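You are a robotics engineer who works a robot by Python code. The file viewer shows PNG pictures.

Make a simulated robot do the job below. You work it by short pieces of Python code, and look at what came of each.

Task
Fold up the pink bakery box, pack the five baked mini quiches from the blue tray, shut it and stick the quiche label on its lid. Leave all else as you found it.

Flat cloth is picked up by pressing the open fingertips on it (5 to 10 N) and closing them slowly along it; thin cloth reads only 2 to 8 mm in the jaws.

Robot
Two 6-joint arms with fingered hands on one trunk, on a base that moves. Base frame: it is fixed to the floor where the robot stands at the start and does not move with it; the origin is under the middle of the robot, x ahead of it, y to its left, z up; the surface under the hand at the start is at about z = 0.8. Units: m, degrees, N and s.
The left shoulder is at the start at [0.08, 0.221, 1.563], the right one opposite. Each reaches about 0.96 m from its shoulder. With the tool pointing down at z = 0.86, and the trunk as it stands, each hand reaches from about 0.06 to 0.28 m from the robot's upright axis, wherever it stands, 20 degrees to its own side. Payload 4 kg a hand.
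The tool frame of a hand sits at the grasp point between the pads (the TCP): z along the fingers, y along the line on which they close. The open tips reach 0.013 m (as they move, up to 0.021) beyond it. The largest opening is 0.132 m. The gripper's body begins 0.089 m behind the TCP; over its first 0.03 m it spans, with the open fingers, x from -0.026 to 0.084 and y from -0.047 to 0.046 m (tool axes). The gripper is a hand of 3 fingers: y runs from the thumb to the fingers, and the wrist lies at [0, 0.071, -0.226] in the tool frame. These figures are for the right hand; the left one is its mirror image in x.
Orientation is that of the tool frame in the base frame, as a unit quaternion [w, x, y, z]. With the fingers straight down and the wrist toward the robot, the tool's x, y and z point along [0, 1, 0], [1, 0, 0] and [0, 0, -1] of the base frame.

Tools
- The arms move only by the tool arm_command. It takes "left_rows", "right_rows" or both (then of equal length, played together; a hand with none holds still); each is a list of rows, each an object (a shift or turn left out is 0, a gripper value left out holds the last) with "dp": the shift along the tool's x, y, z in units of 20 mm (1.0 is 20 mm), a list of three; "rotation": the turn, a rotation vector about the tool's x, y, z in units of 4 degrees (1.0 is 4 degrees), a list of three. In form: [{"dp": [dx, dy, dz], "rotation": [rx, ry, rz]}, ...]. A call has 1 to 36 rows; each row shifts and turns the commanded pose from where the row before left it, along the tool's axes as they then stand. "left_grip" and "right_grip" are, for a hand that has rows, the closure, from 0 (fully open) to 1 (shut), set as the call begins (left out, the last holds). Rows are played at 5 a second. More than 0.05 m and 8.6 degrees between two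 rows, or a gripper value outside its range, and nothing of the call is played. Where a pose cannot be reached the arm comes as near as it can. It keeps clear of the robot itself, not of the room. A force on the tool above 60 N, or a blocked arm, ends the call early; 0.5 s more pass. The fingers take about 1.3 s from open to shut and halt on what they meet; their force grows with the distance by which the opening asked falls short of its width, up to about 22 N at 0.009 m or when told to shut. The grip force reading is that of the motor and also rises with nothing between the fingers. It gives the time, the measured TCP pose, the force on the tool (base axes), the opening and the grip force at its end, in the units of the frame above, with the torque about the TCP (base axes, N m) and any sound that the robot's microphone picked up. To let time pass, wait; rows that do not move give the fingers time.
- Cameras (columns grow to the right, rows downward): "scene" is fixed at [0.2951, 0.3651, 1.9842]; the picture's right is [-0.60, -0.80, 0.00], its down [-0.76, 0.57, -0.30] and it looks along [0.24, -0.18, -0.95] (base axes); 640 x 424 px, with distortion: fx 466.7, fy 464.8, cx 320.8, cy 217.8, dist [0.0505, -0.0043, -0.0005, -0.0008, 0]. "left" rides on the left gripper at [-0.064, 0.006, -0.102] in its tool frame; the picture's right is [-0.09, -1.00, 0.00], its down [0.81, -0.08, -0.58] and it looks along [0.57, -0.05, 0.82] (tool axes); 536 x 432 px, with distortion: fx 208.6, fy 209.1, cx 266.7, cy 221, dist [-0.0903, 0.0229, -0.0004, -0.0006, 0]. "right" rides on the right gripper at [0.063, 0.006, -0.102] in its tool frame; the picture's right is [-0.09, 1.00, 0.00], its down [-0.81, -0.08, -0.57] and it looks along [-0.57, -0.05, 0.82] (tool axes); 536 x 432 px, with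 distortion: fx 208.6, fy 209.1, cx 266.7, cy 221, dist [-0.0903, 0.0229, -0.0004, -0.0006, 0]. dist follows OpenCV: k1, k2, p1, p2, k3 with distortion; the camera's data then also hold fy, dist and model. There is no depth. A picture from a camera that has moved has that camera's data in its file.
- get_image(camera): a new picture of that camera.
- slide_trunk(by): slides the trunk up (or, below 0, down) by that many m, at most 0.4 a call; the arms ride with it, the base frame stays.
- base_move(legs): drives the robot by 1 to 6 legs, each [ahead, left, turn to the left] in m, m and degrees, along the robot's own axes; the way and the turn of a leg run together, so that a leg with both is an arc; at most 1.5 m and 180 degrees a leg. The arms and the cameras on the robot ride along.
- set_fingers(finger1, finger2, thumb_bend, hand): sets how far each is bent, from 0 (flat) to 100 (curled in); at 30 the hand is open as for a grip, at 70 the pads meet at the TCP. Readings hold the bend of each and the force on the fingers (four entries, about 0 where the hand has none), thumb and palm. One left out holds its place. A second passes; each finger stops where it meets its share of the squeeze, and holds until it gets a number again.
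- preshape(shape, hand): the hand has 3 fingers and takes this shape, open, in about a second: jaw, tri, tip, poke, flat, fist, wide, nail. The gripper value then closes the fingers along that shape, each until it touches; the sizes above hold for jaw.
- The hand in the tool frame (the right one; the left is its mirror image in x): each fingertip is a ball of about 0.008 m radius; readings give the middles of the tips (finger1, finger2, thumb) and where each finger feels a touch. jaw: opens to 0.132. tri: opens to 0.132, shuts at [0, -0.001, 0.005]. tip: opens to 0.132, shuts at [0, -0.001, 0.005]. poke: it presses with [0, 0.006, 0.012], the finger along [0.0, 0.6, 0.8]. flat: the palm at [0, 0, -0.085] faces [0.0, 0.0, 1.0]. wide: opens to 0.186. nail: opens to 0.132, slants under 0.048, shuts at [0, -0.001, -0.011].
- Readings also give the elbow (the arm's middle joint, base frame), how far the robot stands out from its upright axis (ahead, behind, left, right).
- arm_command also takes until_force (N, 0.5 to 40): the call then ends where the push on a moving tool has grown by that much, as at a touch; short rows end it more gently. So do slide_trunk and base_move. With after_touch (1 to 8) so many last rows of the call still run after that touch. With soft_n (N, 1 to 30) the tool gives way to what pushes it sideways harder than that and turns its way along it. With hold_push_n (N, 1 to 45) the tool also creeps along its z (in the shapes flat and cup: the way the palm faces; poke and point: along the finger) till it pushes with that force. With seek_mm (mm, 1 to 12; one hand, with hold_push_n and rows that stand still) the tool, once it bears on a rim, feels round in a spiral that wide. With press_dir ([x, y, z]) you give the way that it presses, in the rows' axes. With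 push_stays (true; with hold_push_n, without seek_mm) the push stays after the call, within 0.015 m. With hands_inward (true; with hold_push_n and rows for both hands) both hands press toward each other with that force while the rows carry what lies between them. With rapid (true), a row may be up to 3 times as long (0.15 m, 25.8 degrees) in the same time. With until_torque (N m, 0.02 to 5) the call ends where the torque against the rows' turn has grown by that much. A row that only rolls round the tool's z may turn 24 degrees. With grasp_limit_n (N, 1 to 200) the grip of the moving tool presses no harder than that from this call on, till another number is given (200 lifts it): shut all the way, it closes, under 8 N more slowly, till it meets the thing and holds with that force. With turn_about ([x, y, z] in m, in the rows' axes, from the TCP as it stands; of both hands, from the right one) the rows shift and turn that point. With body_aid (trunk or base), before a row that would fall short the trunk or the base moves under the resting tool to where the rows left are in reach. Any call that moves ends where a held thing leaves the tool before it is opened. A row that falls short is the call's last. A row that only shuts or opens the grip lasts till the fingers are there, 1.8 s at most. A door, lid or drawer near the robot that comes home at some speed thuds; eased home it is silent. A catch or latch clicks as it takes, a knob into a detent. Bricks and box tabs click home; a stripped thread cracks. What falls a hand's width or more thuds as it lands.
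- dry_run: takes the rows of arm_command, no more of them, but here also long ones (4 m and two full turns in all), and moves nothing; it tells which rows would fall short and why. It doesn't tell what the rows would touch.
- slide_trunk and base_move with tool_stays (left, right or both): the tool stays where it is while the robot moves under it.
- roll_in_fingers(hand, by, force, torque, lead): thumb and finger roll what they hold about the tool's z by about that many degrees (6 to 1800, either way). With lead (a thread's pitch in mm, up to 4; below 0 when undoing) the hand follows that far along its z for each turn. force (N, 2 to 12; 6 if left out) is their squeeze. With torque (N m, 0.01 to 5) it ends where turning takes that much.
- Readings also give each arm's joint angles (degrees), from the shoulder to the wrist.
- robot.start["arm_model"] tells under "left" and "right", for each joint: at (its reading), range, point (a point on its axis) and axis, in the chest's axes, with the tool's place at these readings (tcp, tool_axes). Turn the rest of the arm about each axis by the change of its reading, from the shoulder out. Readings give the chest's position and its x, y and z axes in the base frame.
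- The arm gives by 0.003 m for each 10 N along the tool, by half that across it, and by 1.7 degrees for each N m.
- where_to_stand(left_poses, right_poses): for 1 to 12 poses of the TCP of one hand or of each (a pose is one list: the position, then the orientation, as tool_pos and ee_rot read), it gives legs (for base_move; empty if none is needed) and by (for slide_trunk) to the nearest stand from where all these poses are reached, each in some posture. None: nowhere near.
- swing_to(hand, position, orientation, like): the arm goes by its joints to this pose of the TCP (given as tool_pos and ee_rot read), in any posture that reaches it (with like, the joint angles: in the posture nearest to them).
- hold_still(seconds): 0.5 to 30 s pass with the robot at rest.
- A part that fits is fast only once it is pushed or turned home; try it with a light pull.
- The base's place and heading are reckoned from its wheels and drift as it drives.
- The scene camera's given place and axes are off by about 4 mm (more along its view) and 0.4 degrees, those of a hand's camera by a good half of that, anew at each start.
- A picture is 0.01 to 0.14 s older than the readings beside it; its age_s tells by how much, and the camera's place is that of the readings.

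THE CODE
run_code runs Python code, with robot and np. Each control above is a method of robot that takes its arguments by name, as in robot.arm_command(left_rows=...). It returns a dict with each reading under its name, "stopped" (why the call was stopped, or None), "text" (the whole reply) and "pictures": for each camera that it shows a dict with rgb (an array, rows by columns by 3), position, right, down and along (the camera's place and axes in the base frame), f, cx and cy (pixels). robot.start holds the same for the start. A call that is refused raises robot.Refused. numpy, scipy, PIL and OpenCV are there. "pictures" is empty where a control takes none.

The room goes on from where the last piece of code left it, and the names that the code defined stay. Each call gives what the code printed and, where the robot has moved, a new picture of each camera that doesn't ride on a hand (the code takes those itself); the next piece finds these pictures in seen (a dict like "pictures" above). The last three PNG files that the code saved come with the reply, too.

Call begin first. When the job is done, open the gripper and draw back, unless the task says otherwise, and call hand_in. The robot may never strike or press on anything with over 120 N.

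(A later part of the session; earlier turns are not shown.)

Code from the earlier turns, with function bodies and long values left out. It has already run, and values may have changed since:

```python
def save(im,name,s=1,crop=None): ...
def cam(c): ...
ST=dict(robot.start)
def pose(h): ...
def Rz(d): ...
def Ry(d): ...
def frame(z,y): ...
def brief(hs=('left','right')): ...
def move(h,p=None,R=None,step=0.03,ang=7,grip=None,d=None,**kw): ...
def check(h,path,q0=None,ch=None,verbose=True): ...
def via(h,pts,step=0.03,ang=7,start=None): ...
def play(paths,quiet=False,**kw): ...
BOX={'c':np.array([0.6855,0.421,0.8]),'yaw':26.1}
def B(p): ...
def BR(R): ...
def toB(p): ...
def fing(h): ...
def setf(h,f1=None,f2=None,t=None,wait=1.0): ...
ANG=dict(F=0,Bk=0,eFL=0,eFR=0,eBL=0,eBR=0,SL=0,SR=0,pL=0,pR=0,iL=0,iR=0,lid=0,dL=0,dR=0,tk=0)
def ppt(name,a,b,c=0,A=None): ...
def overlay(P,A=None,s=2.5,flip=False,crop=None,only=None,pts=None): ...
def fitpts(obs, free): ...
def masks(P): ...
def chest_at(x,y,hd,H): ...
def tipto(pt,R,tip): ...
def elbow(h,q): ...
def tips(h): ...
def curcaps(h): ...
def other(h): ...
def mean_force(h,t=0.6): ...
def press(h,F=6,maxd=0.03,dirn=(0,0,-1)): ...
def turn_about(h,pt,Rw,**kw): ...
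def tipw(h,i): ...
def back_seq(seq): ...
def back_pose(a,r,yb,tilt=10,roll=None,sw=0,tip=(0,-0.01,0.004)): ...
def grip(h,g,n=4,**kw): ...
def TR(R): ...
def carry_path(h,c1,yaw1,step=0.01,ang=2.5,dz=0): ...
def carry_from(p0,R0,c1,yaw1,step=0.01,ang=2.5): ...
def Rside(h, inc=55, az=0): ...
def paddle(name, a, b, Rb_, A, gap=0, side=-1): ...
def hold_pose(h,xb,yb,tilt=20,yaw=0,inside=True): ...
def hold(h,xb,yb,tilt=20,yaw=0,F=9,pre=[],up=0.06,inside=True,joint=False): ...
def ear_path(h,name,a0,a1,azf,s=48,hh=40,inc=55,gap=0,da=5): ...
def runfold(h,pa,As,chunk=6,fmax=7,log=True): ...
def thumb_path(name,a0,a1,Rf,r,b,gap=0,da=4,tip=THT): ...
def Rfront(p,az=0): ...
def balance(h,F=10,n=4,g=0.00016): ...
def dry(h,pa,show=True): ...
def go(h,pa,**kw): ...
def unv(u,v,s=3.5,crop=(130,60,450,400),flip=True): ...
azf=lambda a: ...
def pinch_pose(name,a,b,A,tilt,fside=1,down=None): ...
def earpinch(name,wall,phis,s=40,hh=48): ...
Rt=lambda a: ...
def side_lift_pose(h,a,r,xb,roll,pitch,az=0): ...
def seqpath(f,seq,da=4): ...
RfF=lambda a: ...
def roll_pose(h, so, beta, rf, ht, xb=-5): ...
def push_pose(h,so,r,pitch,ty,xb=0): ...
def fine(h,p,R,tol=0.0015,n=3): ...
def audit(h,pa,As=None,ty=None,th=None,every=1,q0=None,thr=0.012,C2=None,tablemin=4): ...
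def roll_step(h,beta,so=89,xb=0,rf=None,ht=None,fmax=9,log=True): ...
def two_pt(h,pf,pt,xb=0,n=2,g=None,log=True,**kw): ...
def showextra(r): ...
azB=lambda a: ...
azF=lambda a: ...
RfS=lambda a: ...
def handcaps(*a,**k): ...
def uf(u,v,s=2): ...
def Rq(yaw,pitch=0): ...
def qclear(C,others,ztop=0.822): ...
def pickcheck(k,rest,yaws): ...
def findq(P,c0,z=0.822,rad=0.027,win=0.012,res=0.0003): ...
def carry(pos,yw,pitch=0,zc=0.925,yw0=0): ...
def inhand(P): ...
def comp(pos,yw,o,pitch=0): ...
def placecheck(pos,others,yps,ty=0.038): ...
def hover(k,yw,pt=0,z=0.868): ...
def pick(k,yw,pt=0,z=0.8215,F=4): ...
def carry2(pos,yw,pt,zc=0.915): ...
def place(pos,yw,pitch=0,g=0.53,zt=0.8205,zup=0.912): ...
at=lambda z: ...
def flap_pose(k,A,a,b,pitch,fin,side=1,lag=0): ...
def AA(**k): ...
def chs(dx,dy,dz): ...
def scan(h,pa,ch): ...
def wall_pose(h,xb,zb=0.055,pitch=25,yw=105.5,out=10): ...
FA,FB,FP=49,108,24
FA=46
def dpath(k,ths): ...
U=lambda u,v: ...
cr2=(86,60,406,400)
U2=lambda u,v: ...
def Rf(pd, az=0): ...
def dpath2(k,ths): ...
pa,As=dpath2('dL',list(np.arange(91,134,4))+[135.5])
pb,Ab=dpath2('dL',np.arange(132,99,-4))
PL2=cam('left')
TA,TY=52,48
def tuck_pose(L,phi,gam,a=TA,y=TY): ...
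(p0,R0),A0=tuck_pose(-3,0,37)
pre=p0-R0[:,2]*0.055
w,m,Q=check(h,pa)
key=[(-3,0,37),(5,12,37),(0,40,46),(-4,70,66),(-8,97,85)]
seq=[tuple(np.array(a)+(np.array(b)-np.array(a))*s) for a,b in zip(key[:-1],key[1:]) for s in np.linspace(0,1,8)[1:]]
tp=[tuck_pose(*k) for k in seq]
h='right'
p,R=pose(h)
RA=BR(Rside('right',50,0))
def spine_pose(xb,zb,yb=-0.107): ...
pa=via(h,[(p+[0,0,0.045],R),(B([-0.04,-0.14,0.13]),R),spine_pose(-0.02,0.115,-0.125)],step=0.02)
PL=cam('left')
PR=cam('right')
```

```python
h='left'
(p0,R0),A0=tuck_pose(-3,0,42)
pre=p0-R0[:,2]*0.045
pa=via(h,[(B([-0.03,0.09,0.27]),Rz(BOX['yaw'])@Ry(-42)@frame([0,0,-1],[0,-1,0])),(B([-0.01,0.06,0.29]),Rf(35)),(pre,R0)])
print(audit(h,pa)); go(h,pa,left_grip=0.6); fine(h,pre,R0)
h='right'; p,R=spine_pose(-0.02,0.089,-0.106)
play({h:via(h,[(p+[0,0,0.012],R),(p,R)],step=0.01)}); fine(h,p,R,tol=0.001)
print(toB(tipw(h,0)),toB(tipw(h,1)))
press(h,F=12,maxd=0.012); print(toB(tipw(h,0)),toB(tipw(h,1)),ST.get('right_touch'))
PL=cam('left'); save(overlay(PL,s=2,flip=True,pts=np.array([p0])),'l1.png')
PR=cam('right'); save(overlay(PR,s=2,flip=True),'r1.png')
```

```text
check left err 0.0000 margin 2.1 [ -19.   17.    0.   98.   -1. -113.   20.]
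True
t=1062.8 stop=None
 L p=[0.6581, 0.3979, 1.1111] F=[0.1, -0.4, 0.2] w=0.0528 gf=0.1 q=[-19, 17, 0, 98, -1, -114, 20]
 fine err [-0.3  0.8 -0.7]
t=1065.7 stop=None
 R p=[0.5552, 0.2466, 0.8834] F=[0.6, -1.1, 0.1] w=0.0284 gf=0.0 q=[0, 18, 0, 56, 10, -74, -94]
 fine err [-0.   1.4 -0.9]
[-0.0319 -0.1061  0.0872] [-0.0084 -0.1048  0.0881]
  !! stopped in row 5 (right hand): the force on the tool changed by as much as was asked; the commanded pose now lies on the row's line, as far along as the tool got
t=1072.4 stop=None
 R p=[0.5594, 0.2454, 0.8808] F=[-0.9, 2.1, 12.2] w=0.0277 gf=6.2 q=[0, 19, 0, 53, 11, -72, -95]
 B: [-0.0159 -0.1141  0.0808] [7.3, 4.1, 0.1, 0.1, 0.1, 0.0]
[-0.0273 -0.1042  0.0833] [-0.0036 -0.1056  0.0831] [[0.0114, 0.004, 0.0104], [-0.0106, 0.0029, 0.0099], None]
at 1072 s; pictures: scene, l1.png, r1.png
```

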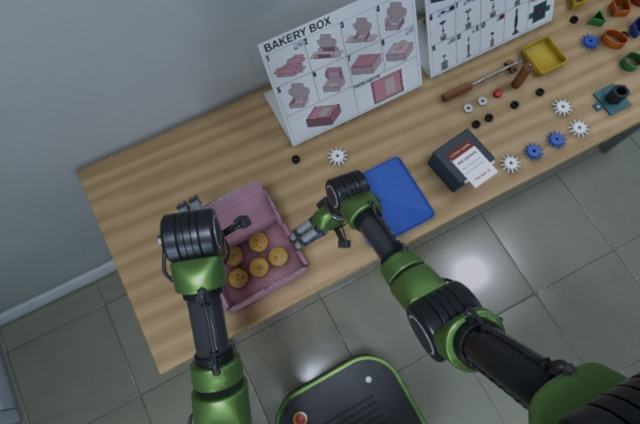

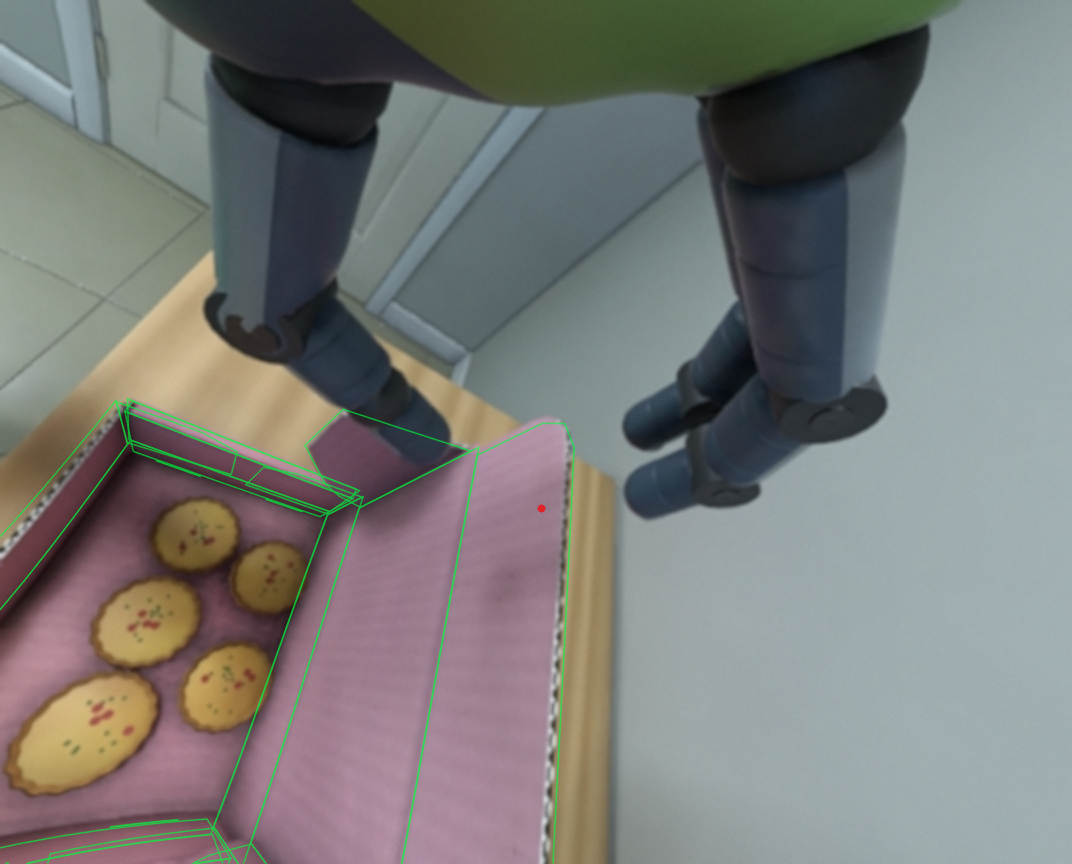

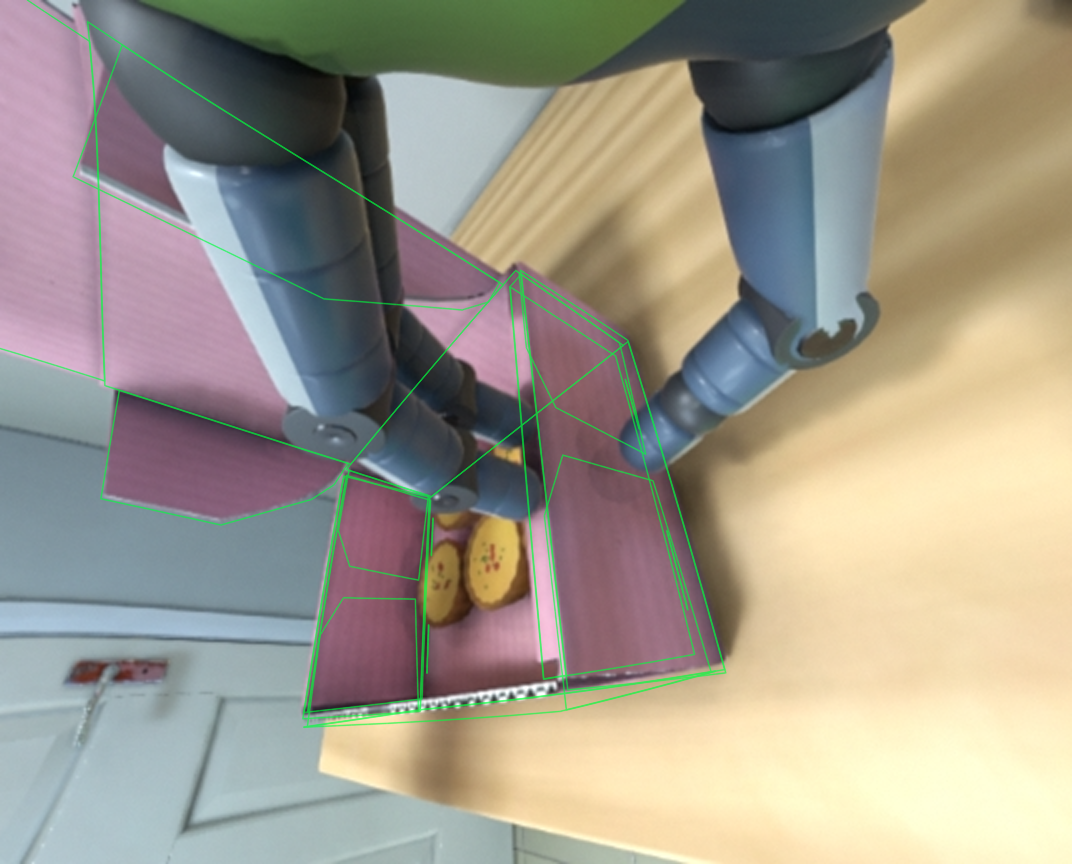

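```python
h='left'
r=play({h:via(h,[(p0,R0)],step=0.01)}); 
(p1,R1),A1=tuck_pose(8,3,42)
r=play({h:via(h,[(p1,R1)],step=0.008)},left_grip=0.75)
grip(h,0.88,n=3); grip(h,0.95,n=3); grip(h,1.0,n=4)
PL=cam('left'); save(overlay(PL,tuck_pose(5,18,42)[1],s=2,flip=True),'l1.png')
PR=cam('right'); save(overlay(PR,tuck_pose(5,18,42)[1],s=2,flip=True),'r1.png'); brief()
```

```text
t=1073.8 stop=None
 L p=[0.6842, 0.3923, 1.0799] F=[-0.2, 0.1, 0.3] w=0.0528 gf=0.0 q=[-18, 19, 0, 89, -1, -106, 19]
t=1075.5 stop=None
 L p=[0.6433, 0.3978, 1.0763] F=[1.0, -1.0, 0.3] w=0.0340 gf=0.1 q=[-20, 13, 0, 97, -1, -108, 21]
  !! stopped in row 3 (left hand): the held thing left the tool; the commanded pose is now the measured one
t=1078.0 stop=stopped in row 3 (left hand): the held thing left the tool; the commanded pose is now the measured one
 L p=[0.6445, 0.3973, 1.0768] F=[-0.4, -0.5, 0.4] w=0.0168 gf=0.1 q=[-20, 13, 0, 97, -1, -108, 21]
left jaw [65.0, 65.0, 65.0] [[-0.0116, 0.0176, 0.005], [0.0124, 0.0177, 0.0051], [-0.0007, -0.0171, 0.0041]] forces [0.3, 0.1, 0.0, 0.0, 0.1, 0.0] w 0.0168
  !! stopped in row 1 (right hand): the held thing left the tool; the commanded pose is now the measured one
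t=1078.9 stop=stopped in row 1 (right hand): the held thing left the tool; the commanded pose is now the measured one
 L p=[0.6443, 0.3975, 1.0765] F=[1.2, 1.2, 0.3] w=0.0133 gf=16.1 q=[-20, 13, 0, 97, -1, -108, 21]
left jaw [70.0, 70.0, 67.0] [[-0.0122, 0.01, 0.0032], [0.0118, 0.0096, 0.003], [0.0001, -0.0067, -0.0001]] forces [3.5, 3.3, 0.1, 0.0, 6.4, 0.0] w 0.0133
t=1080.3 stop=None
 L p=[0.6445, 0.3973, 1.0766] F=[1.7, 0.9, -0.6] w=0.0113 gf=22.6 q=[-20, 13, 0, 97, -1, -108, 21]
left jaw [70.0, 70.0, 68.0] [[-0.0116, 0.0089, 0.0041], [0.0118, 0.0096, 0.003], [0.0007, -0.0061, 0.0004]] forces [6.8, 7.0, 0.0, 0.1, 13.6, 0.1] w 0.0113
t=1080.3 stop=None
 L p=[0.6445, 0.3973, 1.0766] F=[1.7, 0.9, -0.6] w=0.0113 gf=22.6 q=[-20, 13, 0, 97, -1, -108, 21]
 R p=[0.5586, 0.2454, 0.8801] F=[-0.9, -1.0, 1.9] w=0.0281 gf=1.2 q=[0, 18, 0, 54, 11, -72, -95]
at 1080 s; pictures: scene, l1.png, r1.png
```

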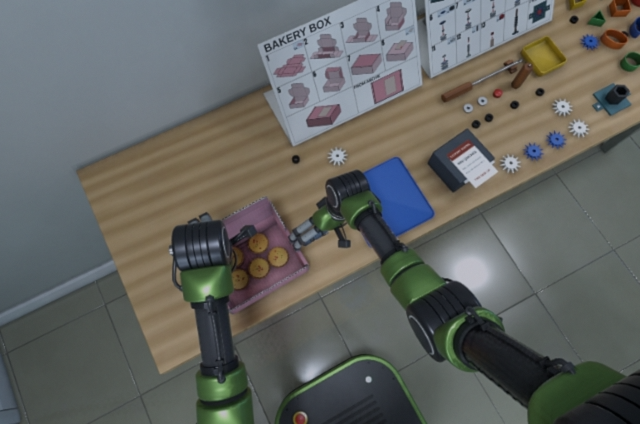

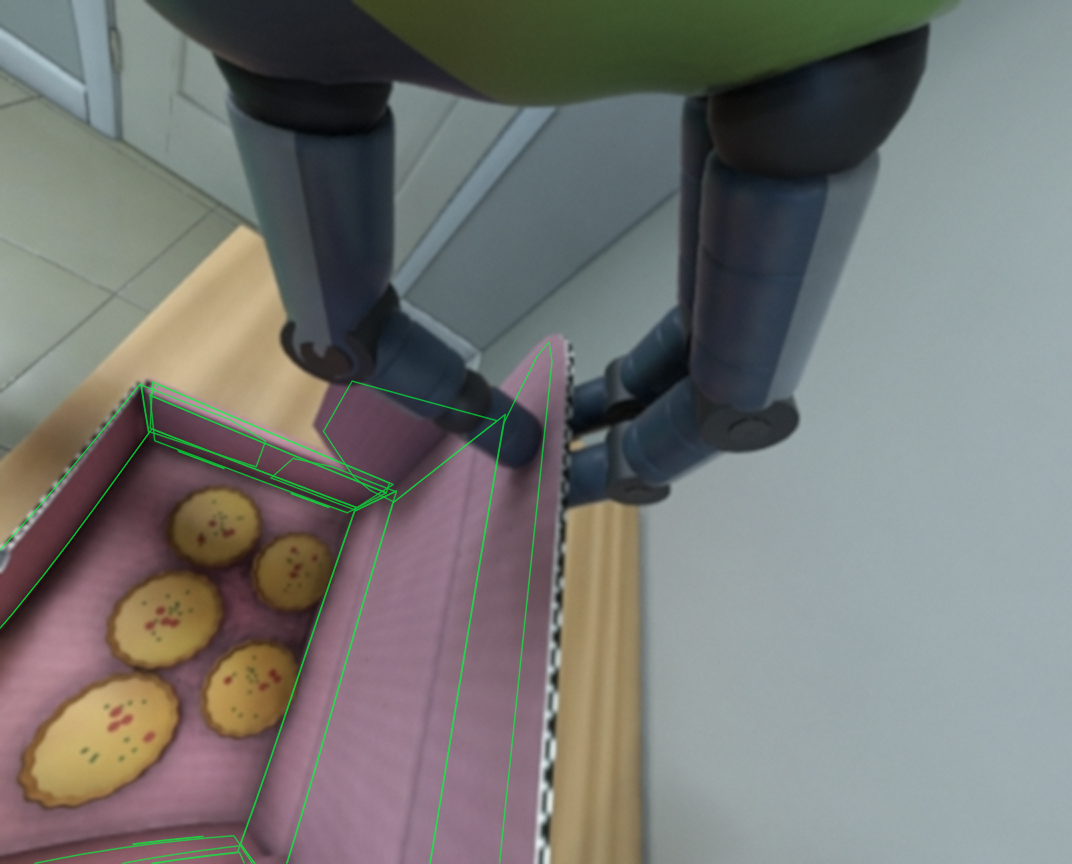

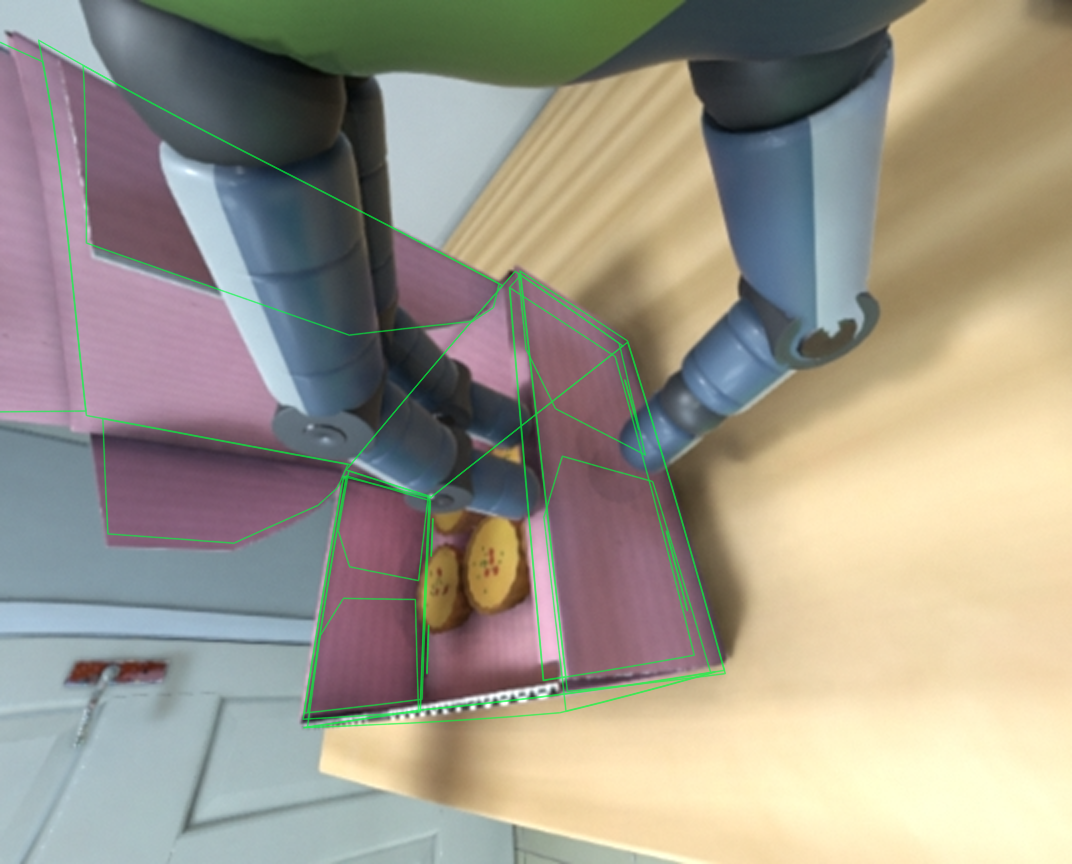

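```python
def repress(h,F=12):
    for i in range(5):
        f=mean_force(h)[2]
        if f>F-1.5: break
        move(h,d=[0,0,-min(0.002,(F-f)*0.0003)],quiet=True)
    brief([h]); print(toB(tipw(h,0)),toB(tipw(h,1)))
repress('right')
h='left'
key=[(8,4,42),(12,14,44),(8,35,52),(4,50,59),(0,65,66),(-4,81,75),(-8,97,85)]
seq=[tuple(np.array(a)+(np.array(b)-np.array(a))*s) for a,b in zip(key[:-1],key[1:]) for s in np.linspace(0,1,6)[1:]]
tp=[tuck_pose(*k) for k in seq]; pa=[t[0] for t in tp]; As=[t[1] for t in tp]
print(audit(h,pa,As,every=5)); print(dry(h,pa))
r=play({h:pa[:10]}); brief(); fing(h)
if not r['stopped'] and np.linalg.norm(ST['left_wrist_force'])<12:
    r=play({h:pa[10:15]}); brief(); fing(h)
PL=cam('left'); save(overlay(PL,As[14],s=2,flip=True),'l1.png')
PR=cam('right'); save(overlay(PR,As[14],s=2,flip=True),'r1.png')
```

```text
!! stopped in row 1 (right hand): the held thing left the tool; the commanded pose is now the measured one
t=1086.9 stop=None
 R p=[0.5599, 0.2421, 0.8789] F=[-2.0, -0.8, 11.5] w=0.0293 gf=6.0 q=[1, 19, 0, 52, 11, -72, -95]
[-0.0268 -0.1074  0.0818] [-0.0028 -0.1063  0.0821]
check left err 0.0002 margin 7.3 [-27.  -4.   0.  87. -27. -46.  41.]
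   0 {'tk': ('thtip', -3)}
   5 {'tk': ('thtip', -2)}
True
True
t=1089.3 stop=None
 L p=[0.6181, 0.4011, 1.0685] F=[-3.1, -0.4, 11.5] w=0.0076 gf=21.8 q=[-23, 4, 0, 104, -5, -97, 23]
t=1089.3 stop=None
 L p=[0.6181, 0.4011, 1.0685] F=[-3.1, -0.4, 11.5] w=0.0076 gf=21.8 q=[-23, 4, 0, 104, -5, -97, 23]
 R p=[0.5588, 0.2429, 0.8781] F=[-0.8, -1.7, 11.3] w=0.0294 gf=5.7 q=[1, 19, 0, 52, 11, -71, -95]
left jaw [70.0, 70.0, 77.0] [[-0.0124, 0.0101, 0.0034], [0.0119, 0.0091, 0.0037], [0.0008, -0.0049, 0.0009]] forces [10.0, 9.7, 0.1, 0.0, 17.5, 0.1] w 0.0076
t=1090.9 stop=None
 L p=[0.6213, 0.401, 1.055] F=[-1.1, -1.6, 7.9] w=0.0083 gf=21.9 q=[-25, 0, 0, 102, -9, -85, 26]
t=1090.9 stop=None
 L p=[0.6213, 0.401, 1.055] F=[-1.1, -1.6, 7.9] w=0.0083 gf=21.9 q=[-25, 0, 0, 102, -9, -85, 26]
 R p=[0.5595, 0.2441, 0.8773] F=[0.4, 2.0, 8.7] w=0.0294 gf=4.4 q=[1, 19, 0, 52, 11, -71, -95]
left jaw [70.0, 70.0, 78.0] [[-0.0116, 0.0086, 0.0032], [0.0119, 0.0091, 0.0037], [-0.0005, -0.0054, 0.0006]] forces [10.1, 10.0, 0.0, 0.1, 15.2, 0.0] w 0.0083
at 1091 s; pictures: scene, l1.png, r1.png
```

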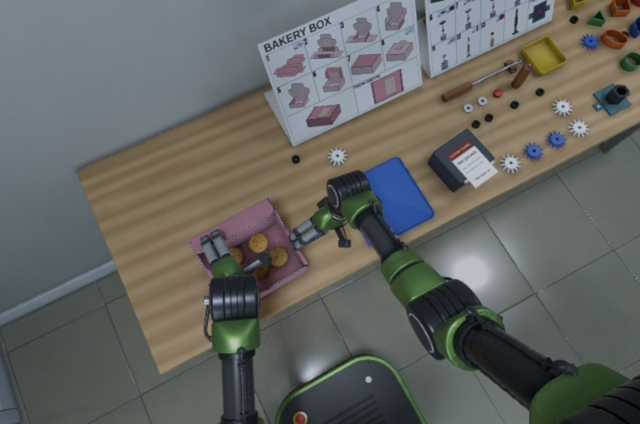

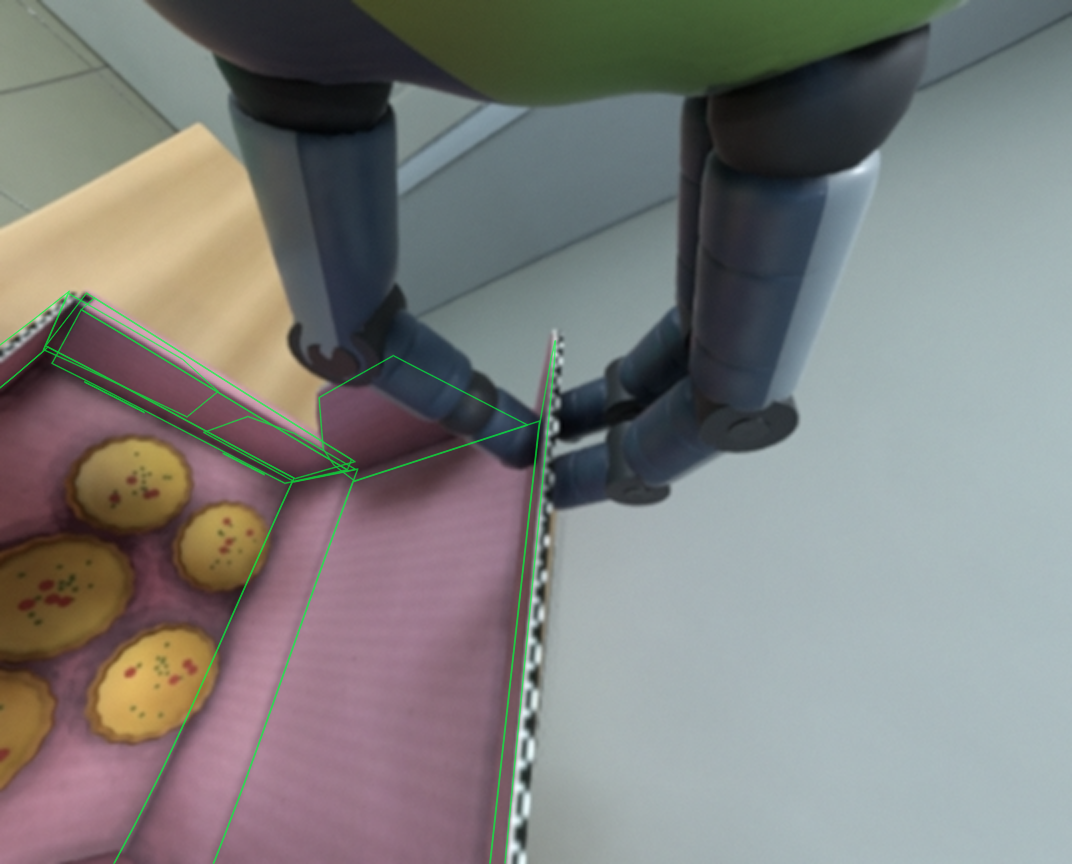

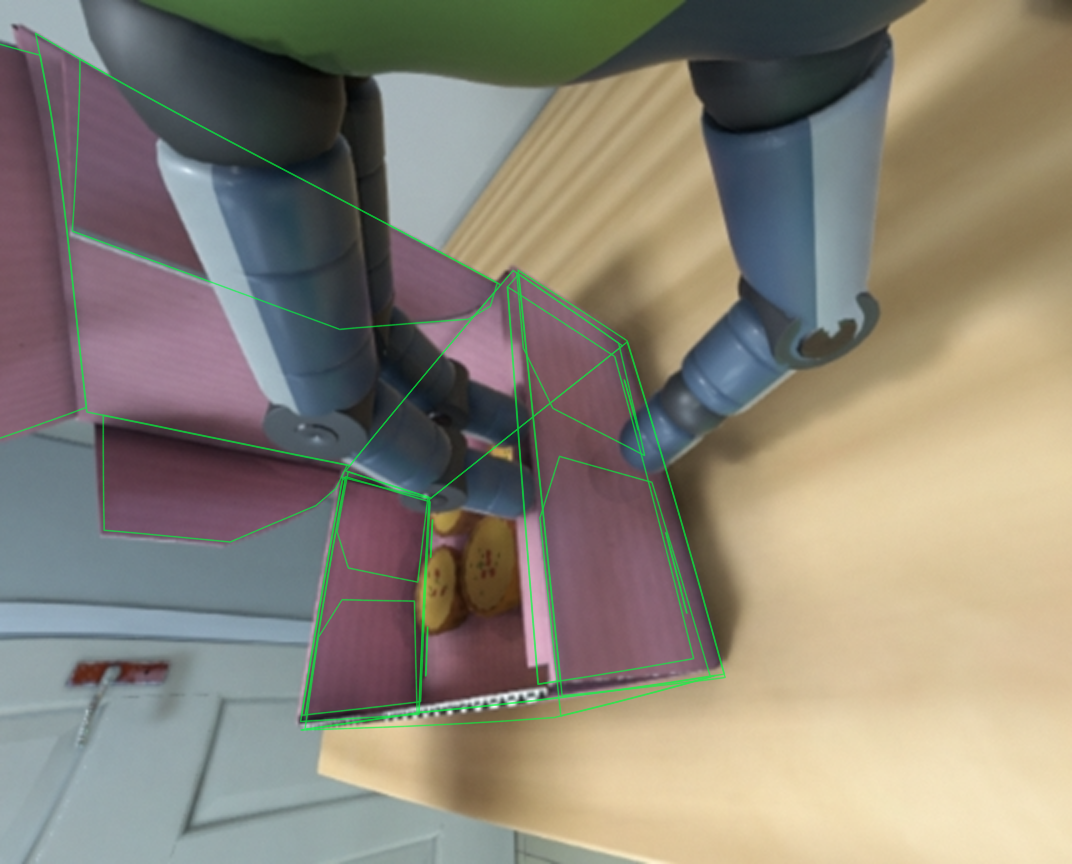

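```python
r=play({h:pa[15:]}); brief(); fing(h)
PL=cam('left'); save(overlay(PL,As[-1],s=2,flip=True),'l1.png')
PR=cam('right'); save(overlay(PR,As[-1],s=2,flip=True),'r1.png')
```

```text
t=1094.4 stop=None
 L p=[0.6433, 0.3995, 1.0225] F=[-0.1, 0.8, 3.7] w=0.0077 gf=22.0 q=[-27, -4, 0, 88, -27, -46, 40]
t=1094.4 stop=None
 L p=[0.6433, 0.3995, 1.0225] F=[-0.1, 0.8, 3.7] w=0.0077 gf=22.0 q=[-27, -4, 0, 88, -27, -46, 40]
 R p=[0.5591, 0.2435, 0.8787] F=[-1.5, 0.8, 12.6] w=0.0278 gf=6.3 q=[1, 19, 0, 52, 11, -71, -95]
left jaw [70.0, 70.0, 77.0] [[-0.0122, 0.0078, 0.0028], [0.0121, 0.008, 0.0027], [-0.0001, -0.0057, -0.0001]] forces [9.3, 9.1, 0.0, 0.0, 14.1, 0.0] w 0.0077
at 1094 s; pictures: scene, l1.png, r1.png
```

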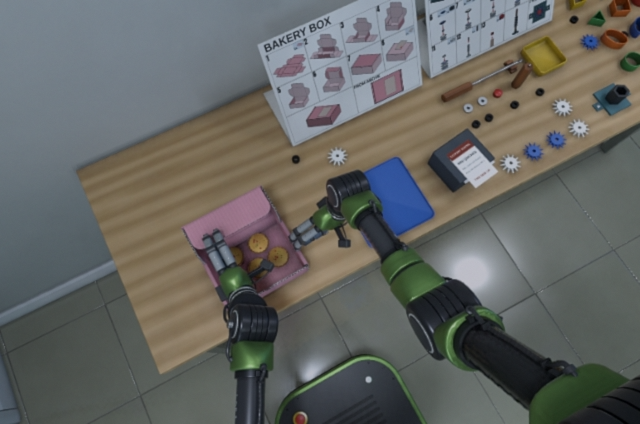

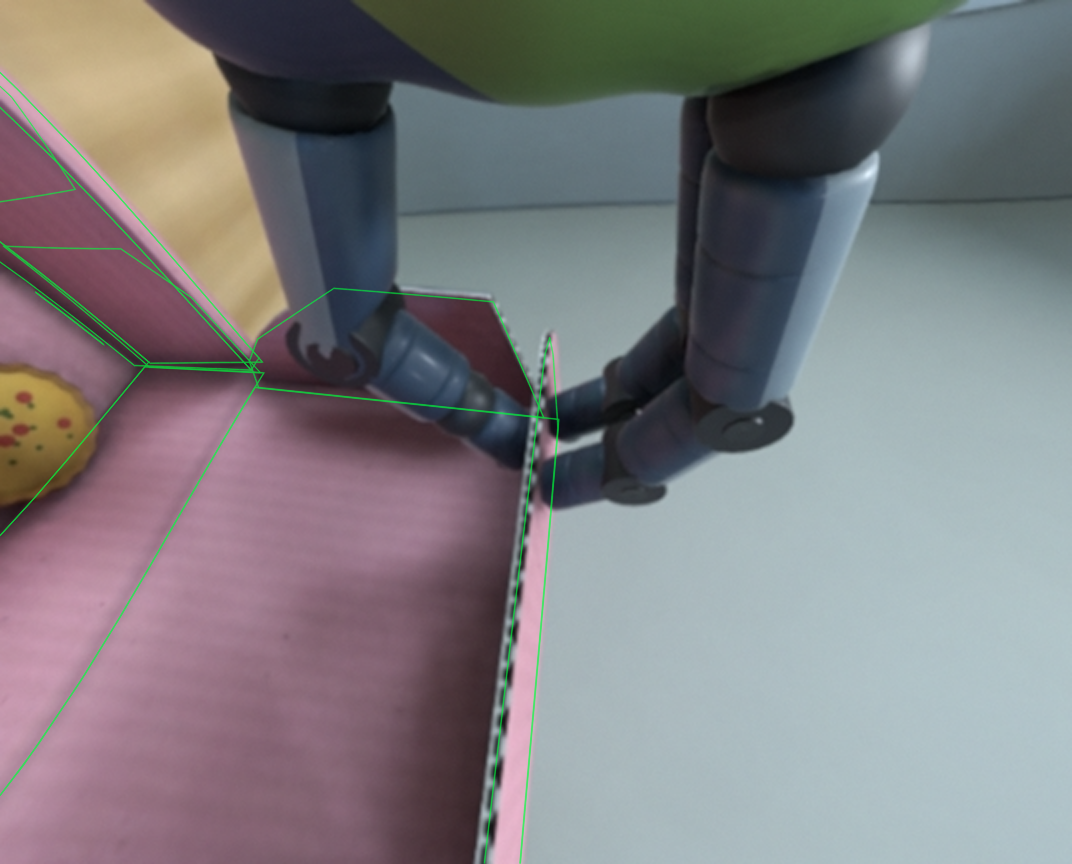

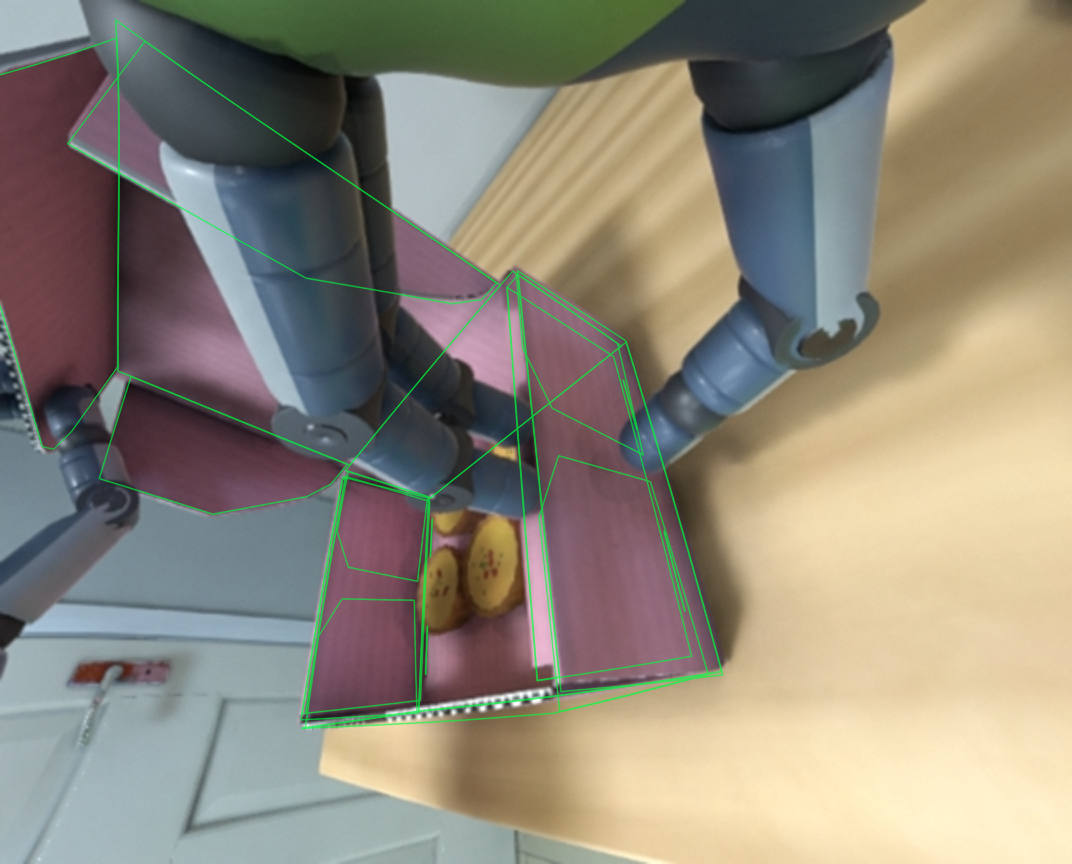

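```python
def tseq(key,n=5):
    seq=[tuple(np.array(a,float)+(np.array(b)-np.array(a))*s) for a,b in zip(key[:-1],key[1:]) for s in np.linspace(0,1,n+1)[1:]]
    tp=[tuck_pose(*k) for k in seq]; return [t[0] for t in tp],[t[1] for t in tp]
h='left'
pa,As=tseq([(-8,97,85),(-9,104,88)],3); go(h,pa+[pa[-1]])
pa,As=tseq([(-9,104,88),(0,85,82),(12,70,80),(25,68,82),(38,66,85),(50,64,90)],5)
print(audit(h,pa,As,every=4)); print(dry(h,pa))
```

```text
t=1095.4 stop=None
 L p=[0.644, 0.3981, 1.017] F=[-0.3, 4.4, 5.1] w=0.0076 gf=22.1 q=[-28, -4, 0, 84, -33, -41, 46]
check left err 0.0002 margin 49.9 [-42. -15.   0.  81. -56. -40.  80.]
   0 {'tk': ('thtip', -2)}
   24 {'tk': ('thtip', -3)}
True
True
at 1095 s; pictures: scene
```

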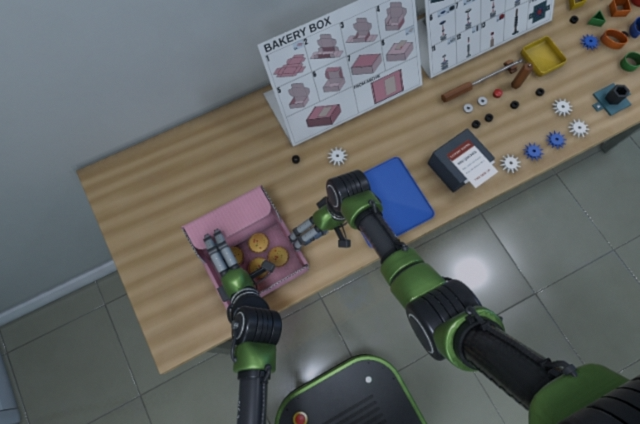

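```python
h='left'
r=play({h:pa[:15]}); brief(); fing(h)
PR=cam('right'); save(overlay(PR,As[14],s=2,flip=True),'r0.png')
if np.linalg.norm(ST['left_wrist_force'])<7 and not r['stopped']:
    r=play({h:pa[15:20]}); brief(); fing(h)
PL=cam('left'); save(overlay(PL,As[19],s=2,flip=True),'l1.png')
PR=cam('right'); save(overlay(PR,As[19],s=2,flip=True),'r1.png')
```

```text
t=1098.9 stop=None
 L p=[0.5602, 0.4059, 1.0079] F=[0.9, 1.3, 3.1] w=0.0066 gf=22.0 q=[-35, -14, 0, 96, -31, -50, 49]
t=1098.9 stop=None
 L p=[0.5602, 0.4059, 1.0079] F=[0.9, 1.3, 3.1] w=0.0066 gf=22.0 q=[-35, -14, 0, 96, -31, -50, 49]
 R p=[0.5583, 0.2423, 0.8789] F=[-0.8, -2.3, 13.2] w=0.0293 gf=6.7 q=[1, 19, 0, 52, 11, -72, -96]
left jaw [71.0, 71.0, 69.0] [[-0.0122, 0.0078, 0.0028], [0.0121, 0.008, 0.0027], [0.0009, -0.0072, 0.0018]] forces [9.4, 8.7, 0.0, 0.0, 15.4, 0.0] w 0.0066
t=1100.4 stop=None
 L p=[0.5287, 0.412, 0.9787] F=[-0.6, -2.6, 2.9] w=0.0071 gf=21.5 q=[-39, -16, 0, 91, -40, -45, 62]
t=1100.4 stop=None
 L p=[0.5287, 0.412, 0.9787] F=[-0.6, -2.6, 2.9] w=0.0071 gf=21.5 q=[-39, -16, 0, 91, -40, -45, 62]
 R p=[0.5593, 0.2424, 0.8782] F=[0.5, -1.3, 8.0] w=0.0306 gf=3.3 q=[1, 19, 0, 52, 11, -71, -95]
left jaw [71.0, 71.0, 69.0] [[-0.0122, 0.0078, 0.0028], [0.0121, 0.008, 0.0027], [-0.0002, -0.0081, 0.0031]] forces [10.2, 9.8, 0.1, 0.1, 16.9, 0.1] w 0.0071
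at 1101 s; pictures: scene, r0.png, l1.png, r1.png
```

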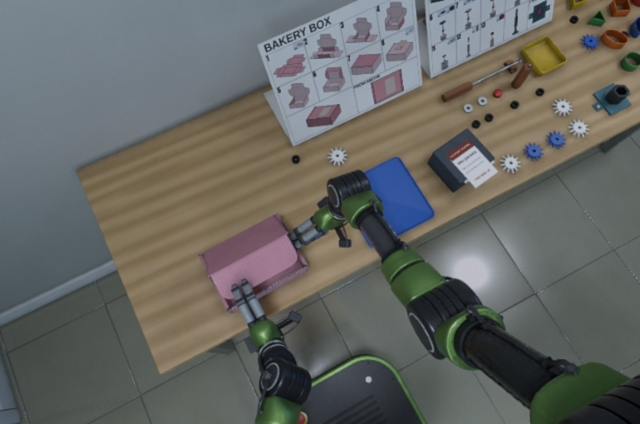

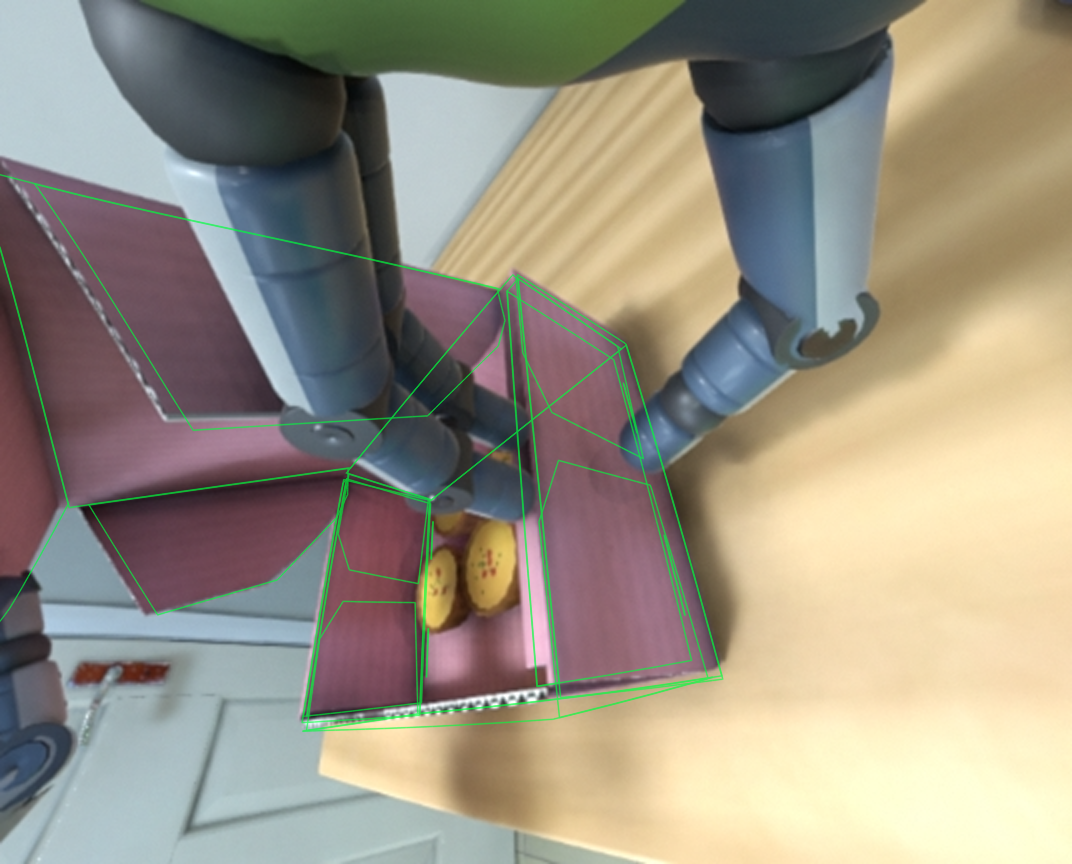

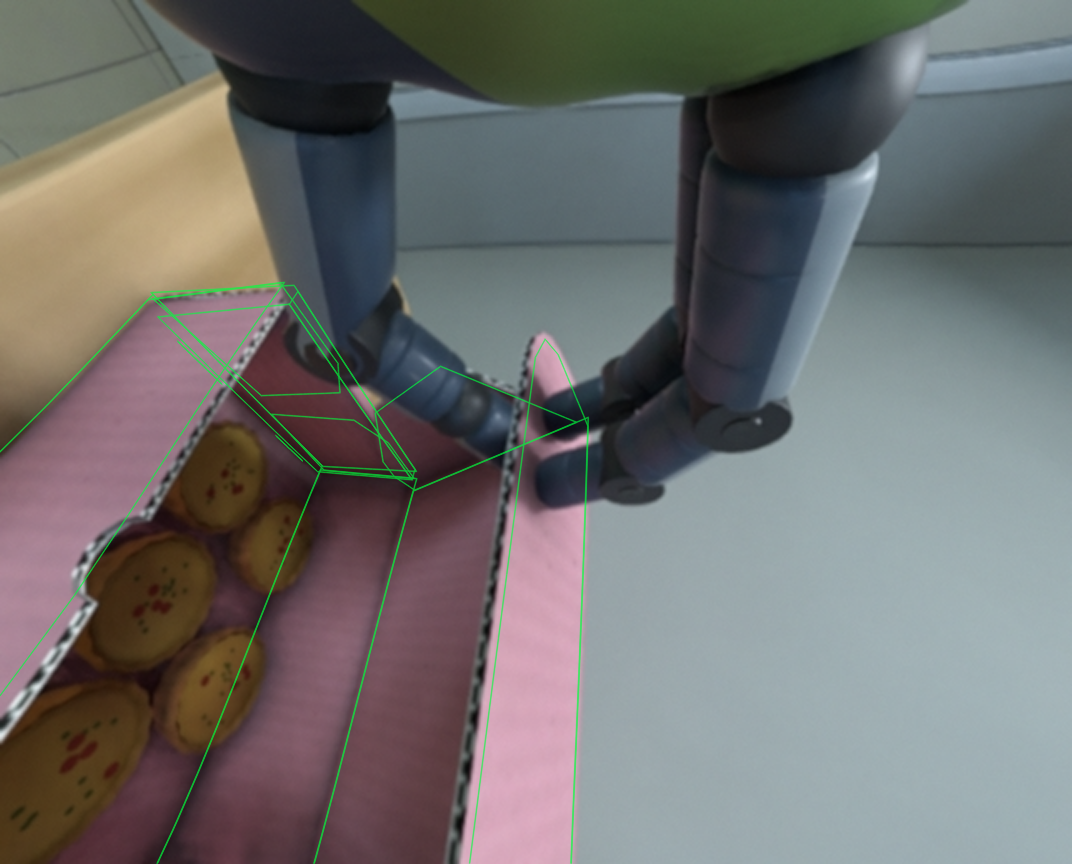

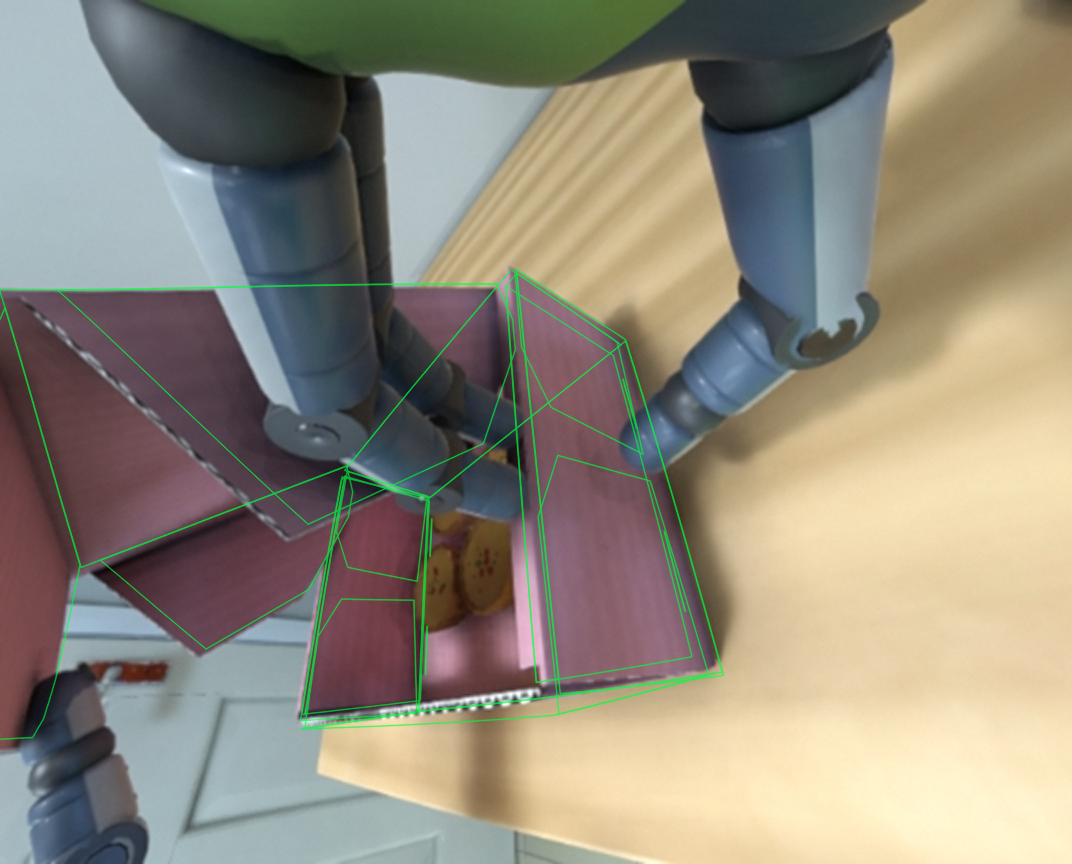

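```python
ANG.update(lid=40,tk=66,Bk=89,F=89)
obs=[(PR,uf(22,299),'dR',0,143),(PR,uf(288,538),'dR',65,122),(PR,uf(199,655),'dL',65,122),(PR,uf(91,572),'dL',0,143),
     (PR,uf(716,665),'base',-77,-110),(PR,uf(300,717),'F',73,106.5),(PR,uf(541,694),'F',73,-106.5),(PR,uf(497,287),'lid',0,-97)]
bak=dict(BOX)
fitpts(obs,['x','y','yaw','Bk','lid','F'])
save(overlay(PR,s=2,flip=True),'r1.png'); save(overlay(PL,s=2,flip=True),'l1.png')
print(toB(pose('left')[0]),ppt('tk',52,48), ppt('lid',0,0),ppt('F',73,0))
```

```text
{'x': np.float64(592.4), 'y': np.float64(357.1), 'yaw': -7.6, 'Bk': 92.3, 'lid': 34.3, 'F': 88.0} res [-4.4  0.7  1.3 -3.1  1.7 -1.1 -0.2  3.6 -0.6 -0.3 -0.8 -0.4 -2.7  0.4 -0.5 -2.8]
[-0.0704  0.046   0.1787] [-0.0661  0.048   0.183 ] [0.0741 0.     0.0739] [-0.0796  0.      0.074 ]
at 1101 s; pictures: r1.png, l1.png
```

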